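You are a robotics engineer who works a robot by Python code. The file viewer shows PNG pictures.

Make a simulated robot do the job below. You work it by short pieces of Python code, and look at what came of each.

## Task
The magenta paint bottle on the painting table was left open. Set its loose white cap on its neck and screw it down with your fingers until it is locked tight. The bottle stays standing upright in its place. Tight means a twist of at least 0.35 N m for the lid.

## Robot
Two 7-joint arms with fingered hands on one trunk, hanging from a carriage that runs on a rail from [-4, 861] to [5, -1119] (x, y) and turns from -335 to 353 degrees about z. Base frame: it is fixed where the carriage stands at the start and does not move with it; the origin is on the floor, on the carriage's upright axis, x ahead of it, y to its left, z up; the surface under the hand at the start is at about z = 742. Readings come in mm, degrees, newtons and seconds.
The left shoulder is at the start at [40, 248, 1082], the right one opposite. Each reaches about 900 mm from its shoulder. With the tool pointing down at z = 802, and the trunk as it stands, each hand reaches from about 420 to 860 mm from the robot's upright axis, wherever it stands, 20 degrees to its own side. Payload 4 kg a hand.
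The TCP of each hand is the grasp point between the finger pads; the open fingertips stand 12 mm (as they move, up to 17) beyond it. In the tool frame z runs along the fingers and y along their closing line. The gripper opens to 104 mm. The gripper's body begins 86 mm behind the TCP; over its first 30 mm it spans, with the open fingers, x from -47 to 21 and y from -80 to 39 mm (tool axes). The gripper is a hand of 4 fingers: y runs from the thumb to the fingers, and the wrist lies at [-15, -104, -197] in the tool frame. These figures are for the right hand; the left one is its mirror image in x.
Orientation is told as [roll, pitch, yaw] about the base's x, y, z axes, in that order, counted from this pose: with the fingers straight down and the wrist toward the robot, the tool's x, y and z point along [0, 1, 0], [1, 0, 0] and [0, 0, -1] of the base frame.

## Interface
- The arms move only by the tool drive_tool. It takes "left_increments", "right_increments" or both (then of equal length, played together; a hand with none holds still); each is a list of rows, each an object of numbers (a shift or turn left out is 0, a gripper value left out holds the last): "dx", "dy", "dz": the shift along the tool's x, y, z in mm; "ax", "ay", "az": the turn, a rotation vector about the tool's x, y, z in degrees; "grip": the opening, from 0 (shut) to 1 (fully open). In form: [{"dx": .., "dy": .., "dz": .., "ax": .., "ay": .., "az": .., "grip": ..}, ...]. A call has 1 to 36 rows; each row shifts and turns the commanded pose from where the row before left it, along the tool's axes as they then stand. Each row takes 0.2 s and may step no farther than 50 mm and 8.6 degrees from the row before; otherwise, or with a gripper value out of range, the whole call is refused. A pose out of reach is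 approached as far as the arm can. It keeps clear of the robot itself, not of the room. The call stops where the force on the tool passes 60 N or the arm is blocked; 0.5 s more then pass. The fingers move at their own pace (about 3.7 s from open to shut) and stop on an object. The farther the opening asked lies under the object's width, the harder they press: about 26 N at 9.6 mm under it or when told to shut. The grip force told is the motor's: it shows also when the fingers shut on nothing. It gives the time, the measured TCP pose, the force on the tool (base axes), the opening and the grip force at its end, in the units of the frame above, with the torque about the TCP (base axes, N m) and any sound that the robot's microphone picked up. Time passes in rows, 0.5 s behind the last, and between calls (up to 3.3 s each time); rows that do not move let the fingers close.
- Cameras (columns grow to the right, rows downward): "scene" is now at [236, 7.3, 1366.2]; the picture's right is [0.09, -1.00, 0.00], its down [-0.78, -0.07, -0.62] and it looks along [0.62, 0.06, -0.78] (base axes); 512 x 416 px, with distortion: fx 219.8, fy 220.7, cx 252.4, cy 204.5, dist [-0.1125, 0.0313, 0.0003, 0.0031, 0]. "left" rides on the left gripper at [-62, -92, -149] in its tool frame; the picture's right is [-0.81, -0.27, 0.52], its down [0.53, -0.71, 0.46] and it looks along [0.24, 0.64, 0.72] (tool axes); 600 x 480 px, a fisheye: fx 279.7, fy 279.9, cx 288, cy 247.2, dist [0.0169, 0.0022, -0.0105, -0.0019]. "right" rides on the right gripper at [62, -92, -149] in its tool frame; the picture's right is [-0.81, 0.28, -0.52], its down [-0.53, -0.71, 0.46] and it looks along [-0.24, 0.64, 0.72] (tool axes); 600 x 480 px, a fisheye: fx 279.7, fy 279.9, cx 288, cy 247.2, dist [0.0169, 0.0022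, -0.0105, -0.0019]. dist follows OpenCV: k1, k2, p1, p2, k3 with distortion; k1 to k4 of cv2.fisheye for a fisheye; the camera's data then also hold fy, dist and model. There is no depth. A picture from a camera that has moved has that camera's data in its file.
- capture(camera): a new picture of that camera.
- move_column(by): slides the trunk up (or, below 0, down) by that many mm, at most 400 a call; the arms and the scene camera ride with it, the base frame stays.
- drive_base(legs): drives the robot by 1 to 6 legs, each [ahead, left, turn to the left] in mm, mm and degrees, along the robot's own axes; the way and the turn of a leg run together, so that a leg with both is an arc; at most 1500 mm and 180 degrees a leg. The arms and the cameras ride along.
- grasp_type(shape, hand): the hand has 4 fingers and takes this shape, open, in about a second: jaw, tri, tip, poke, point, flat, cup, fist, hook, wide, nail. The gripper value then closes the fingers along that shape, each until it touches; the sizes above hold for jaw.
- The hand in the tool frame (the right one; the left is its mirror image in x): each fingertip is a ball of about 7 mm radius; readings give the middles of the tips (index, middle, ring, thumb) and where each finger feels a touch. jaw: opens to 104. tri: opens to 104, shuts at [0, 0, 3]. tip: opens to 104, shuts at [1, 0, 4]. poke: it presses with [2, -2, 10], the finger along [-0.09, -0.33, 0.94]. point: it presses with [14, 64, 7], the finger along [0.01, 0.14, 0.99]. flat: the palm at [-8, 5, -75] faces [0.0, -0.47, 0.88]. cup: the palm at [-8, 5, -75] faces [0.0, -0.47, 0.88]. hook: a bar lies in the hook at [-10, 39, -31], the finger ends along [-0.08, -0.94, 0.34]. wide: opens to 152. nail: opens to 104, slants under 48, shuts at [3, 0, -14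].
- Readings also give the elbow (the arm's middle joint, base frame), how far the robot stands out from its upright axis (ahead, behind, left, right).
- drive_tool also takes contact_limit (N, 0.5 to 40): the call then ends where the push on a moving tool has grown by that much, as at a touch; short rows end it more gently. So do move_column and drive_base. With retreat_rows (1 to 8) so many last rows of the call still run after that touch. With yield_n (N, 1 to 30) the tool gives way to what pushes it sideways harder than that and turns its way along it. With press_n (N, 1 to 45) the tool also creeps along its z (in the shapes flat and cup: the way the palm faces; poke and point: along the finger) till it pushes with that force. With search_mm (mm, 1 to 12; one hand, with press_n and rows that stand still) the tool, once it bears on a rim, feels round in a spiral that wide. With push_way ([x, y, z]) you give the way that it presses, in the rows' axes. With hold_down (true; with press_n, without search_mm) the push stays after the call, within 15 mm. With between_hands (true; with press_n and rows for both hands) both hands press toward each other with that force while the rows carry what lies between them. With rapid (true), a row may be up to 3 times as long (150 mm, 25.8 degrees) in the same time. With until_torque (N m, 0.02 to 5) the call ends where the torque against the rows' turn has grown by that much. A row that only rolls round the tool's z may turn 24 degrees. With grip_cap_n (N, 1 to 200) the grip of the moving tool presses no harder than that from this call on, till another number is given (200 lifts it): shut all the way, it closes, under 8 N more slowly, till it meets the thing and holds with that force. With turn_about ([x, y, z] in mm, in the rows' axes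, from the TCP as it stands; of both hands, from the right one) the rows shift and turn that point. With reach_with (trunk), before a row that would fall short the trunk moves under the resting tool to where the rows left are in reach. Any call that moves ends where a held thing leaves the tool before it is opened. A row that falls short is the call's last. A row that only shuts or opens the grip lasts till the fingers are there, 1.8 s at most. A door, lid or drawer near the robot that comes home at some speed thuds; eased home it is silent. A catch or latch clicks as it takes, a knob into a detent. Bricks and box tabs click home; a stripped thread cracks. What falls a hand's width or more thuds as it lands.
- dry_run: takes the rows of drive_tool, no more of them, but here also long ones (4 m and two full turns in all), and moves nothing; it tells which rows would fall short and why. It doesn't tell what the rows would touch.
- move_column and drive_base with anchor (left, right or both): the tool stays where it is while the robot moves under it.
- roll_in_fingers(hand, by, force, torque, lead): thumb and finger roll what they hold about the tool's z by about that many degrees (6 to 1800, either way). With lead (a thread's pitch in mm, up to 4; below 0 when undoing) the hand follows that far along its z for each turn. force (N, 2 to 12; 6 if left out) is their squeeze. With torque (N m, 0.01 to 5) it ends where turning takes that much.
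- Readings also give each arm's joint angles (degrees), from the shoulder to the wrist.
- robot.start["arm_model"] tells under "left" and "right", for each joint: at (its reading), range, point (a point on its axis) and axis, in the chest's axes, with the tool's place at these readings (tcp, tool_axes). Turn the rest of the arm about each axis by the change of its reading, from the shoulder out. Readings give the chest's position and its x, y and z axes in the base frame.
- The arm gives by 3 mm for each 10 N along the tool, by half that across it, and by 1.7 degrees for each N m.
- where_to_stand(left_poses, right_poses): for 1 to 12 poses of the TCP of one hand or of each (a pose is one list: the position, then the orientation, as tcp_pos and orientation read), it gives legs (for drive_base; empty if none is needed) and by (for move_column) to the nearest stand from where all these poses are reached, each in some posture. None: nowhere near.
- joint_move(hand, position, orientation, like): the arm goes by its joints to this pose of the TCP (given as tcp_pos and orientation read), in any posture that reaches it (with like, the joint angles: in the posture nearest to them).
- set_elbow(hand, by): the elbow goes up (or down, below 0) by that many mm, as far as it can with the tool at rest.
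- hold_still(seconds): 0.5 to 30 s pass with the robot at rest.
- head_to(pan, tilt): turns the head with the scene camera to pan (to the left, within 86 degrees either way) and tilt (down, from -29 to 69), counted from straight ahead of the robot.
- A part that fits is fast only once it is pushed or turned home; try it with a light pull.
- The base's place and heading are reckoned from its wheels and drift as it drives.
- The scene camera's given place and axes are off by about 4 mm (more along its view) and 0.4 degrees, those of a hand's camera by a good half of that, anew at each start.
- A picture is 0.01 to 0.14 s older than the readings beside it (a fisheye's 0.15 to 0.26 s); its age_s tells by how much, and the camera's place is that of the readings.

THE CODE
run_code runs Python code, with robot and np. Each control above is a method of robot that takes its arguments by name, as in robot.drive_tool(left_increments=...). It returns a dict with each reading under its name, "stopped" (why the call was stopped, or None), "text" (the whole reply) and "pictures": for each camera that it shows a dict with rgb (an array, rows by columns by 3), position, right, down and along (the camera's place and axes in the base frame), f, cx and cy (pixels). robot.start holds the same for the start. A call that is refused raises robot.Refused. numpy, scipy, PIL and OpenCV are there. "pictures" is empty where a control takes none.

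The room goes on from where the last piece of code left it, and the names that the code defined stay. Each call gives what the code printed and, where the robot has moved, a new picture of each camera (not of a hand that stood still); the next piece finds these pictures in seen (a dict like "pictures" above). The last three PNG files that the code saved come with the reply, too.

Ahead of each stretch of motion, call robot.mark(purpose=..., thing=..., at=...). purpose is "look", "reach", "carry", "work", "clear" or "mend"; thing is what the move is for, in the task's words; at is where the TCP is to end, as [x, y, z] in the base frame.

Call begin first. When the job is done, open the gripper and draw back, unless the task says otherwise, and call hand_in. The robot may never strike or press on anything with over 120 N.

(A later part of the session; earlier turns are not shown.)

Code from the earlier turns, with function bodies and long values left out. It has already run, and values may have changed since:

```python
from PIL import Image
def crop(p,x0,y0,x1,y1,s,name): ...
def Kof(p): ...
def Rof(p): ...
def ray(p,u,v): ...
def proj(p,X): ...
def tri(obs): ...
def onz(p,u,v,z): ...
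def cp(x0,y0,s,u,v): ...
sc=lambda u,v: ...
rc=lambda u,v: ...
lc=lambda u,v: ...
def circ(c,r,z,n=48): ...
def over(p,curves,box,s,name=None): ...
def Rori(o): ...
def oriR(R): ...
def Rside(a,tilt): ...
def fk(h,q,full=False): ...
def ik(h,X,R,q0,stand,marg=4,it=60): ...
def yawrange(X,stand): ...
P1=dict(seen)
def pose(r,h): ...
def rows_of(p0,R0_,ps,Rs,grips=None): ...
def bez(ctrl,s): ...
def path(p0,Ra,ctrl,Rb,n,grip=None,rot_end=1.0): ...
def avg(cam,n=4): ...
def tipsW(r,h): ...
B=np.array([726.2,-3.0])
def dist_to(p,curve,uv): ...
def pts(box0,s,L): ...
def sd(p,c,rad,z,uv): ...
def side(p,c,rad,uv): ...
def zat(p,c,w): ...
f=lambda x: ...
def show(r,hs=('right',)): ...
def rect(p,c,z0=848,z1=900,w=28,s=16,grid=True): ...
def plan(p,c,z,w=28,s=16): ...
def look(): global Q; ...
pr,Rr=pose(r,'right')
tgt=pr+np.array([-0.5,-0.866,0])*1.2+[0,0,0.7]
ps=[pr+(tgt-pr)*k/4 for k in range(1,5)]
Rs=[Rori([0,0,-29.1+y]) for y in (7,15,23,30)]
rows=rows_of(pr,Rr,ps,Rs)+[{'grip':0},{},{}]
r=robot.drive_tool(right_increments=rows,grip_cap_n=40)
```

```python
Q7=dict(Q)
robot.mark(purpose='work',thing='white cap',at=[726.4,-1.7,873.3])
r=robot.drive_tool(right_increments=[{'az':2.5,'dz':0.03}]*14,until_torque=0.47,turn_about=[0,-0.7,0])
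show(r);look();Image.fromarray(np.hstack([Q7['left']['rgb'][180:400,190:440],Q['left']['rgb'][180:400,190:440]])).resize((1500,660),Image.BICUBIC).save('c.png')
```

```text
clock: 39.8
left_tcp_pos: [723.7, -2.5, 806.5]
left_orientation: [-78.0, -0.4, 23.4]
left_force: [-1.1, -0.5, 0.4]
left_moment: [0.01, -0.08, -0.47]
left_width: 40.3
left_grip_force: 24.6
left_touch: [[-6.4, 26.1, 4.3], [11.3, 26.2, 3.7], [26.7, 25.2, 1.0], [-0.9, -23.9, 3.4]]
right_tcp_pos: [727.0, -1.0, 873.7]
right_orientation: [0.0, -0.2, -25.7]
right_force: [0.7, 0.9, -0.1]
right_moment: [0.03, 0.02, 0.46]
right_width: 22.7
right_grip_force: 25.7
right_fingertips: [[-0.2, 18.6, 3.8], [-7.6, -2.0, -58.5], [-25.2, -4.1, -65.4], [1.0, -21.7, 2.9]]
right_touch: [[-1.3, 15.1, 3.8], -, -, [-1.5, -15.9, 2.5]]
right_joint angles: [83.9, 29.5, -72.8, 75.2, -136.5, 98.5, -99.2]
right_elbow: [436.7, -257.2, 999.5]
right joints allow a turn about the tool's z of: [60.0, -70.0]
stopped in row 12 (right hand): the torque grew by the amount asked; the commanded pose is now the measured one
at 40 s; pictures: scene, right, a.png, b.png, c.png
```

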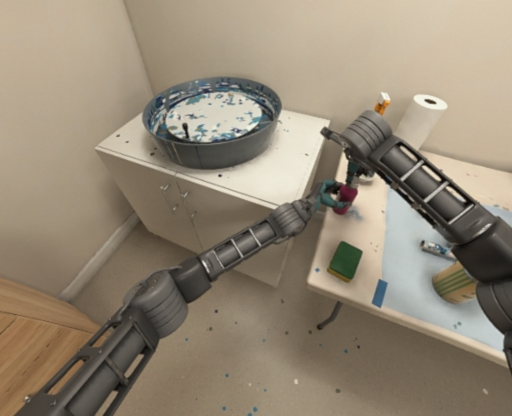

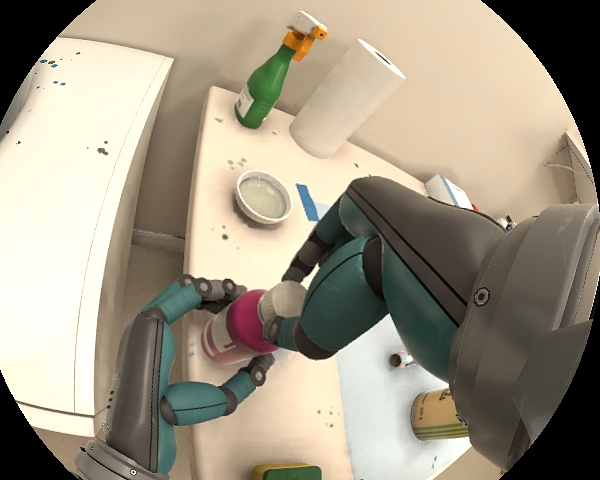

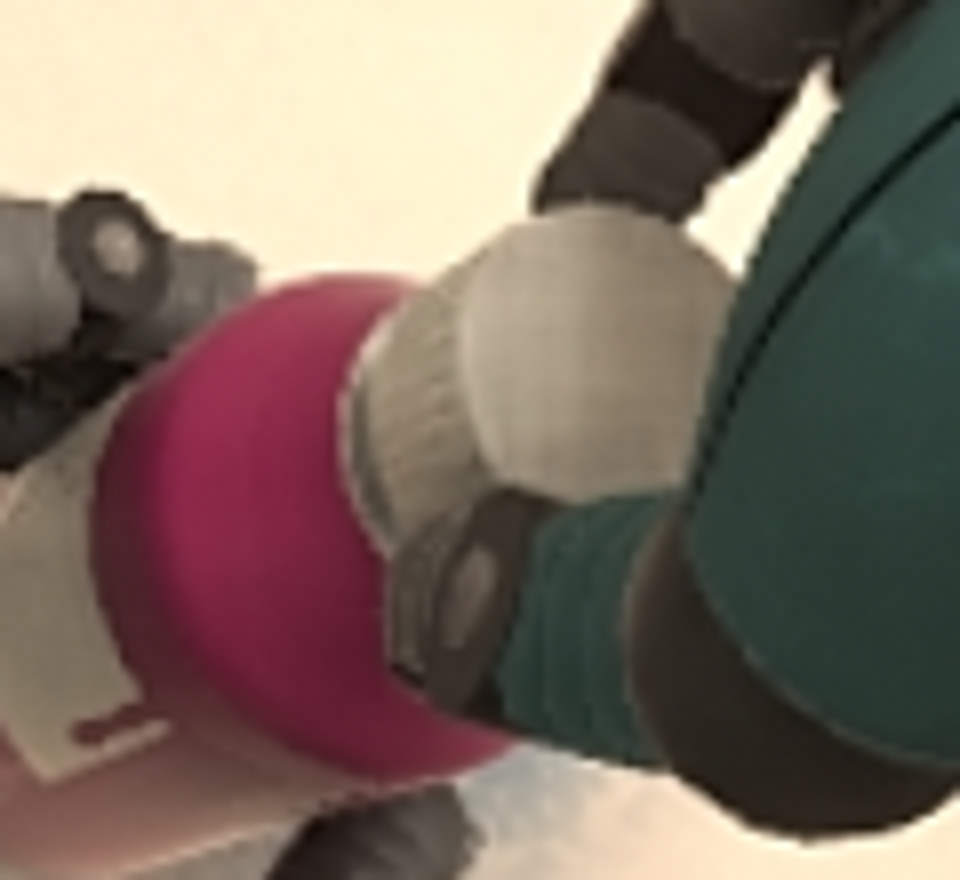

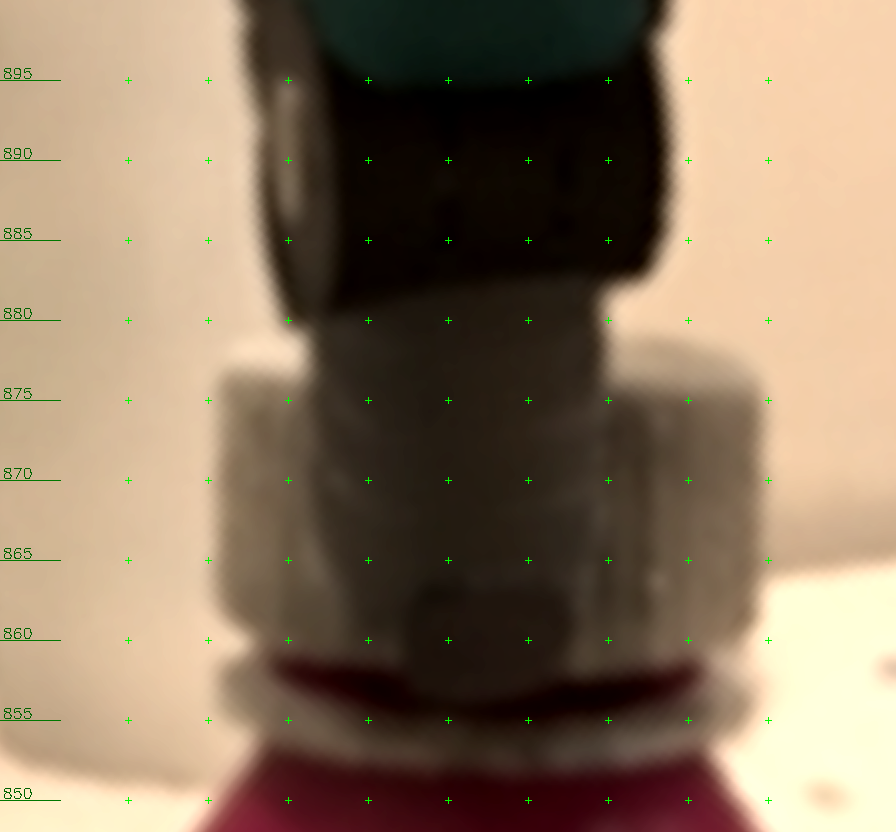

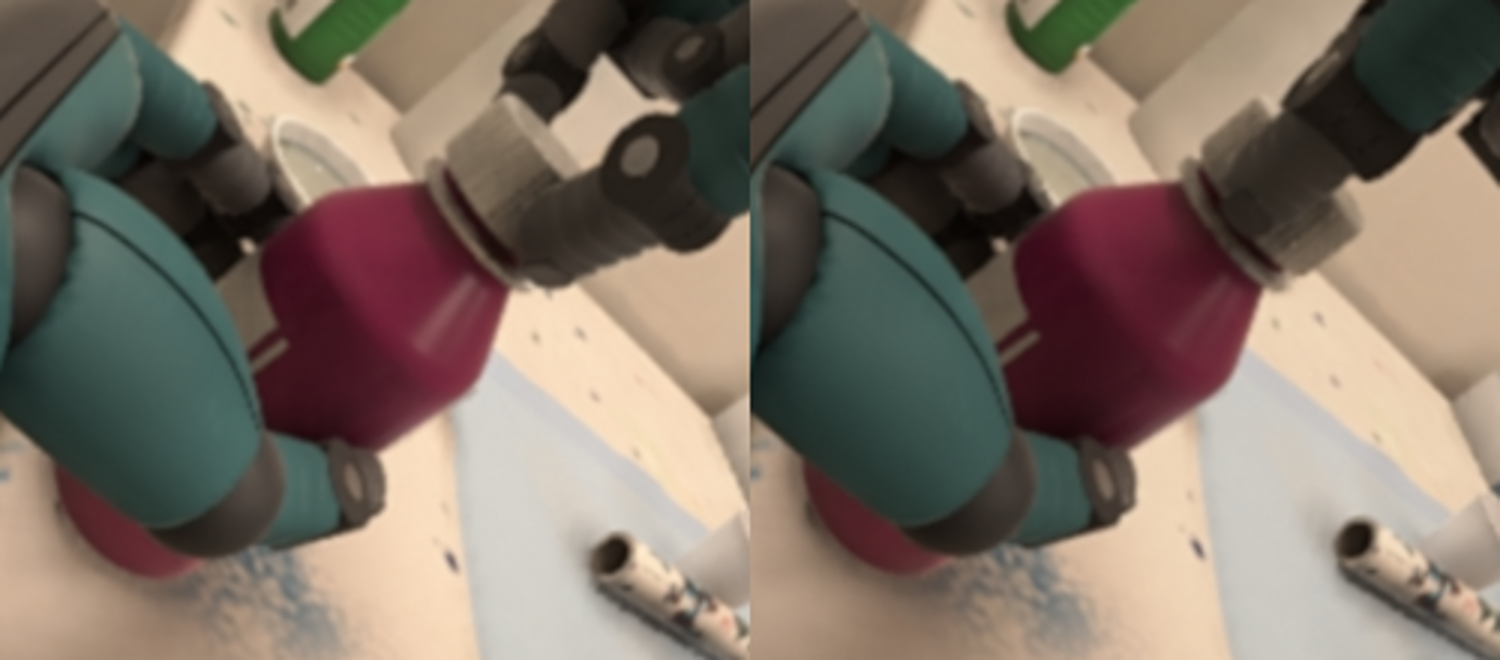

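```python
pr,Rr=pose(r,'right')
endR=np.array([680,-90,1010.])
robot.mark(purpose='clear',thing='white cap',at=[float(v) for v in endR])
rowsR,ps=path(pr,Rr,[pr+[0,0,70],pr+[-5,-10,125],endR],Rori([0,0,-5]),10)
rows=[{'grip':0.55}]+rowsR
print(robot.dry_run(right_increments=rows)['text'])
r=robot.drive_tool(right_increments=rows);show(r);look()
```

```text
every row is in reach
right fingertips at the last pose, as now bent (base frame): [[698.0, -92.0, 1005.0], [676.0, -98.0, 1069.0], [672.0, -115.0, 1075.0], [658.0, -88.0, 1007.0]]
clock: 43.3
left_tcp_pos: [725.0, -2.9, 806.6]
left_orientation: [-78.0, -0.2, 24.3]
left_force: [-0.8, -0.3, 0.9]
left_moment: [-0.02, -0.01, 0.03]
left_width: 39.8
left_grip_force: 23.7
left_touch: [[-5.9, 26.1, 3.8], [11.0, 25.4, 4.8], [26.8, 25.1, 1.4], [0.1, -24.5, 2.7]]
right_tcp_pos: [678.1, -89.6, 1010.8]
right_orientation: [-0.2, 0.0, -6.1]
right_force: [0.0, 1.1, -0.5]
right_moment: [0.0, 0.04, 0.01]
right_width: 56.8
right_grip_force: 0.0
right_fingertips: [[0.2, 35.8, 4.0], [-8.2, -4.1, -46.7], [-25.1, -6.5, -55.1], [0.2, -35.9, 2.8]]
right_joint angles: [92.5, 47.7, -64.6, 92.7, -122.0, 100.8, -121.6]
right_elbow: [409.4, -359.1, 1046.3]
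right joints allow a turn about the tool's z of: [90.0, -40.0]
at 43 s; pictures: scene, right, a.png, b.png
```

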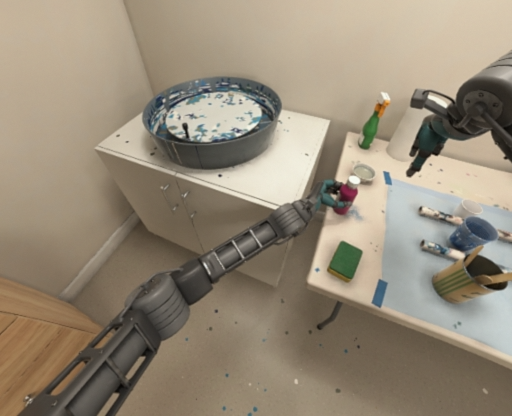

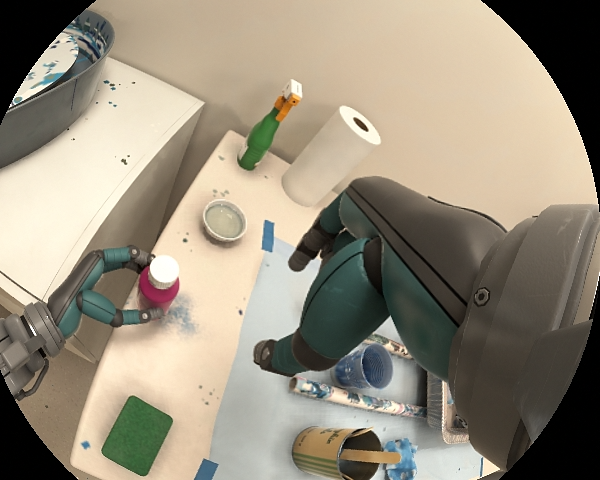

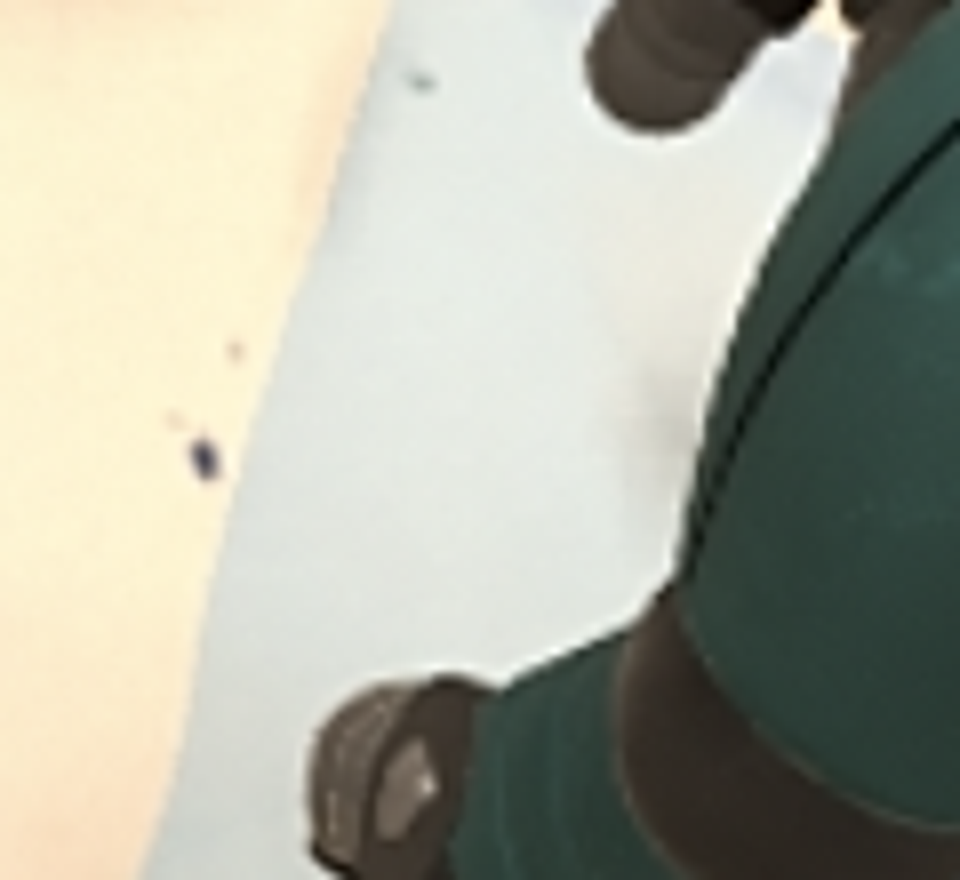

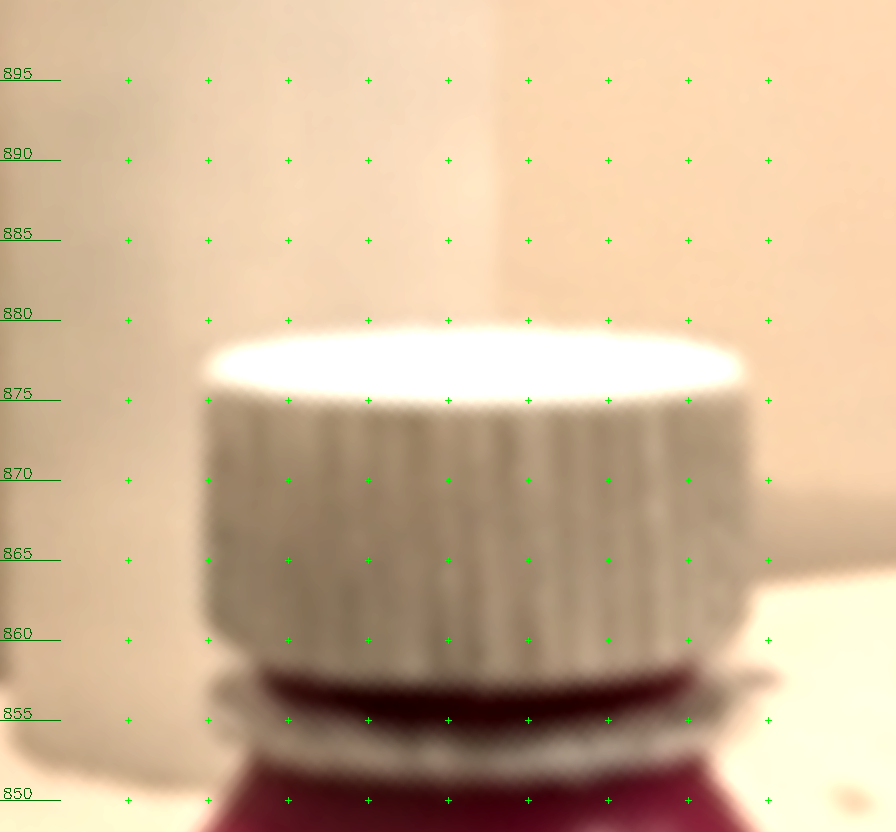

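```python
pl,Rl=pose(r,'left')
endL=pl-150*Rl[:,2]+[-30,0,55]
robot.mark(purpose='clear',thing='magenta paint bottle',at=[float(v) for v in endL])
rowsL,ps=path(pl,Rl,[pl-70*Rl[:,2],pl-130*Rl[:,2]+[0,0,15],endL],Rl,11,grip=1.0)
rows=[{'grip':0.8}]+rowsL
d=robot.dry_run(left_increments=rows)['text'];print(d)
assert d.startswith('every row')
r=robot.drive_tool(left_increments=rows);show(r)
F={k:avg(k) for k in('right','left','scene')}
cur=[circ(B,16.8,876),circ(B,16,856),circ(B,25,835),circ(B,25,743)]
for k,n in(('right','a.png'),('left','b.png')):
    u,v=proj(F[k],[*B,815])[0].astype(int);over(F[k],cur,(u-70,v-65,u+70,v+65),7,n)
Image.fromarray(np.hstack([P1['scene']['rgb'][80:330,290:512],F['scene']['rgb'][80:330,290:512]])).resize((1332,750),Image.BICUBIC).save('c.png')
```

```text
every row is in reach
left fingertips at the last pose, as now bent (base frame): [[663.0, 138.0, 898.0], [662.0, 141.0, 882.0], [658.0, 148.0, 866.0], [609.0, 116.0, 892.0]]
clock: 47.0
left_tcp_pos: [633.8, 131.7, 892.4]
left_orientation: [-78.0, -0.2, 24.3]
left_force: [0.4, -0.2, -0.2]
left_moment: [0.01, -0.02, 0.02]
left_width: 97.1
left_grip_force: 0.1
right_tcp_pos: [678.6, -89.8, 1010.8]
right_orientation: [-0.3, 0.2, -6.2]
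right_force: [0.4, 0.5, -0.3]
right_moment: [0.02, 0.0, 0.0]
right_width: 56.8
right_grip_force: 0.2
right_fingertips: [[0.2, 35.8, 4.0], [-8.2, -4.1, -46.7], [-25.1, -6.5, -55.1], [0.2, -35.9, 2.8]]
right_joint angles: [92.5, 47.6, -64.6, 92.5, -122.0, 100.8, -121.7]
right_elbow: [409.4, -359.1, 1046.3]
left joints allow a turn about the tool's z of: [120.0, -150.0]
at 47 s; pictures: scene, left, a.png, b.png, c.png
```

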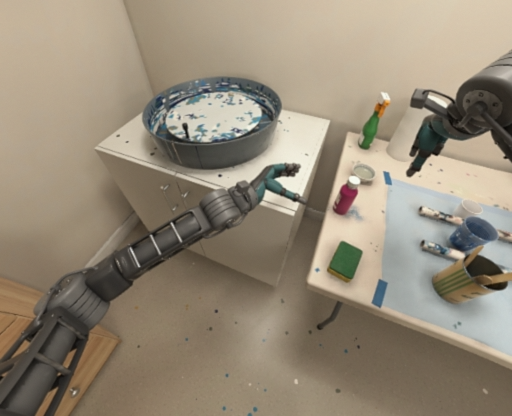

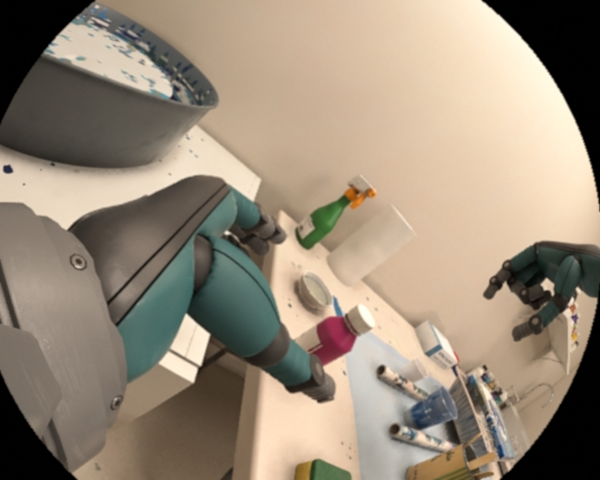

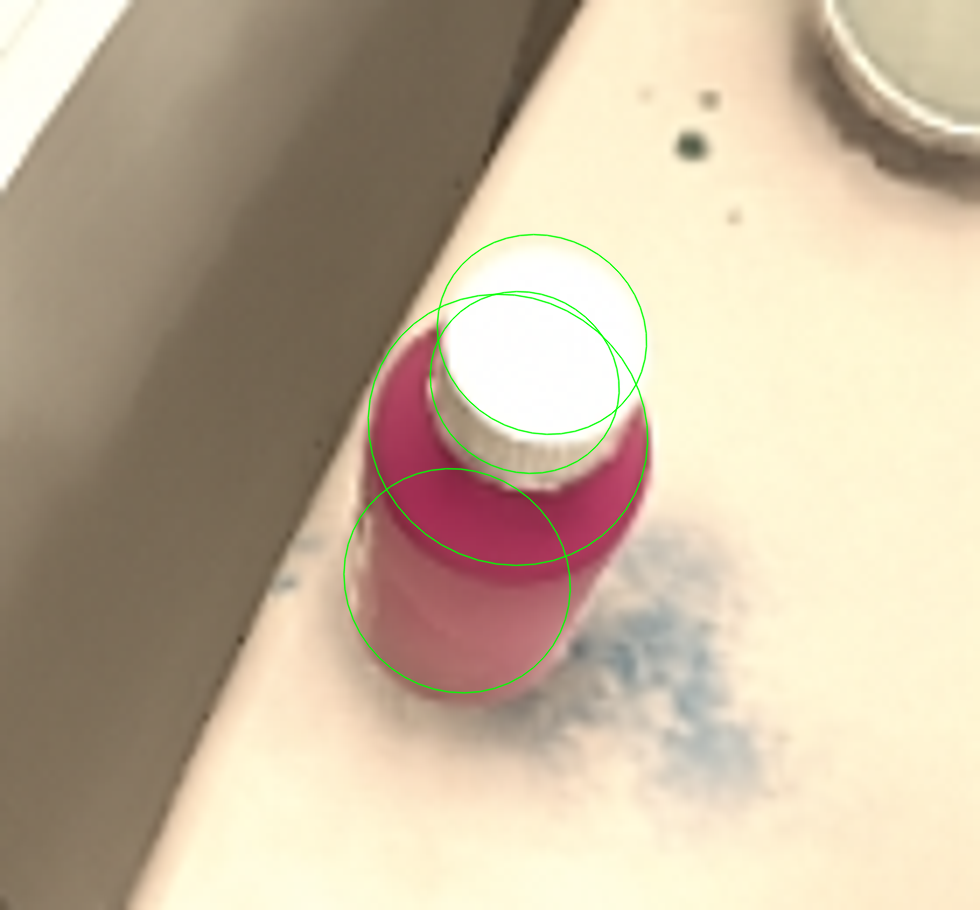

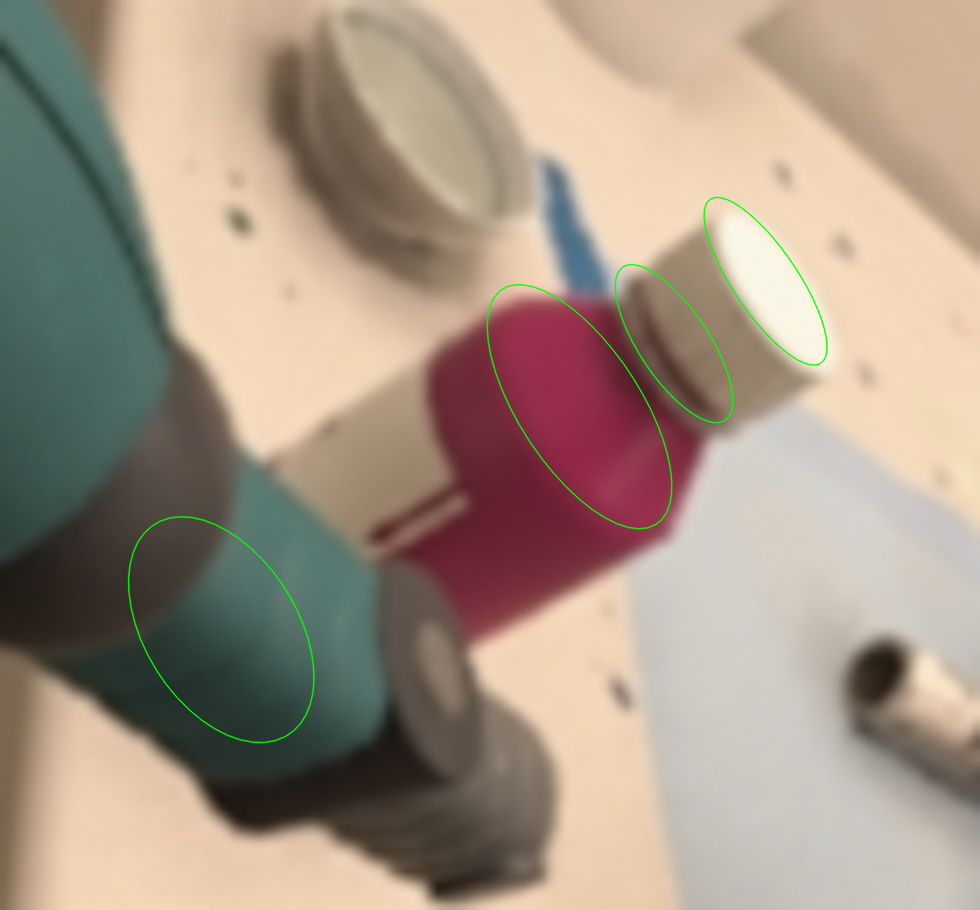

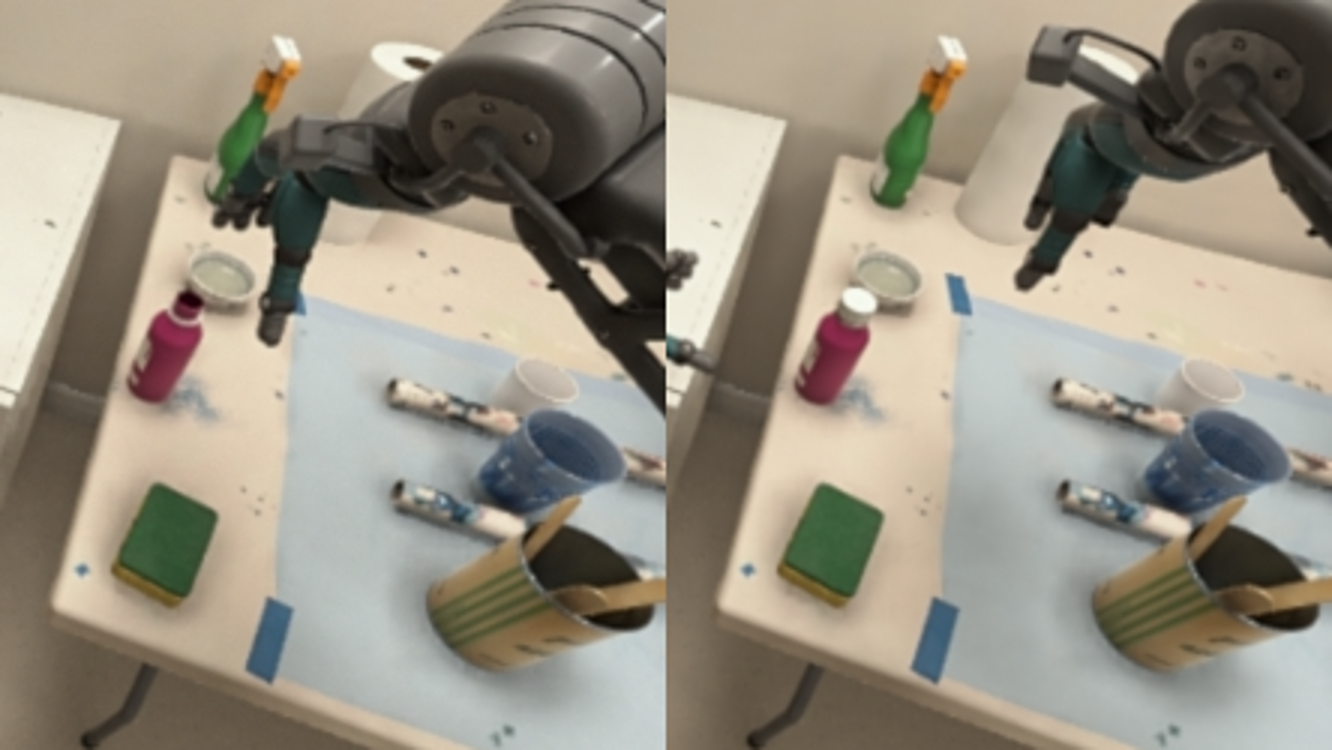

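Request:
hand_in()

```text
Handed in.
```

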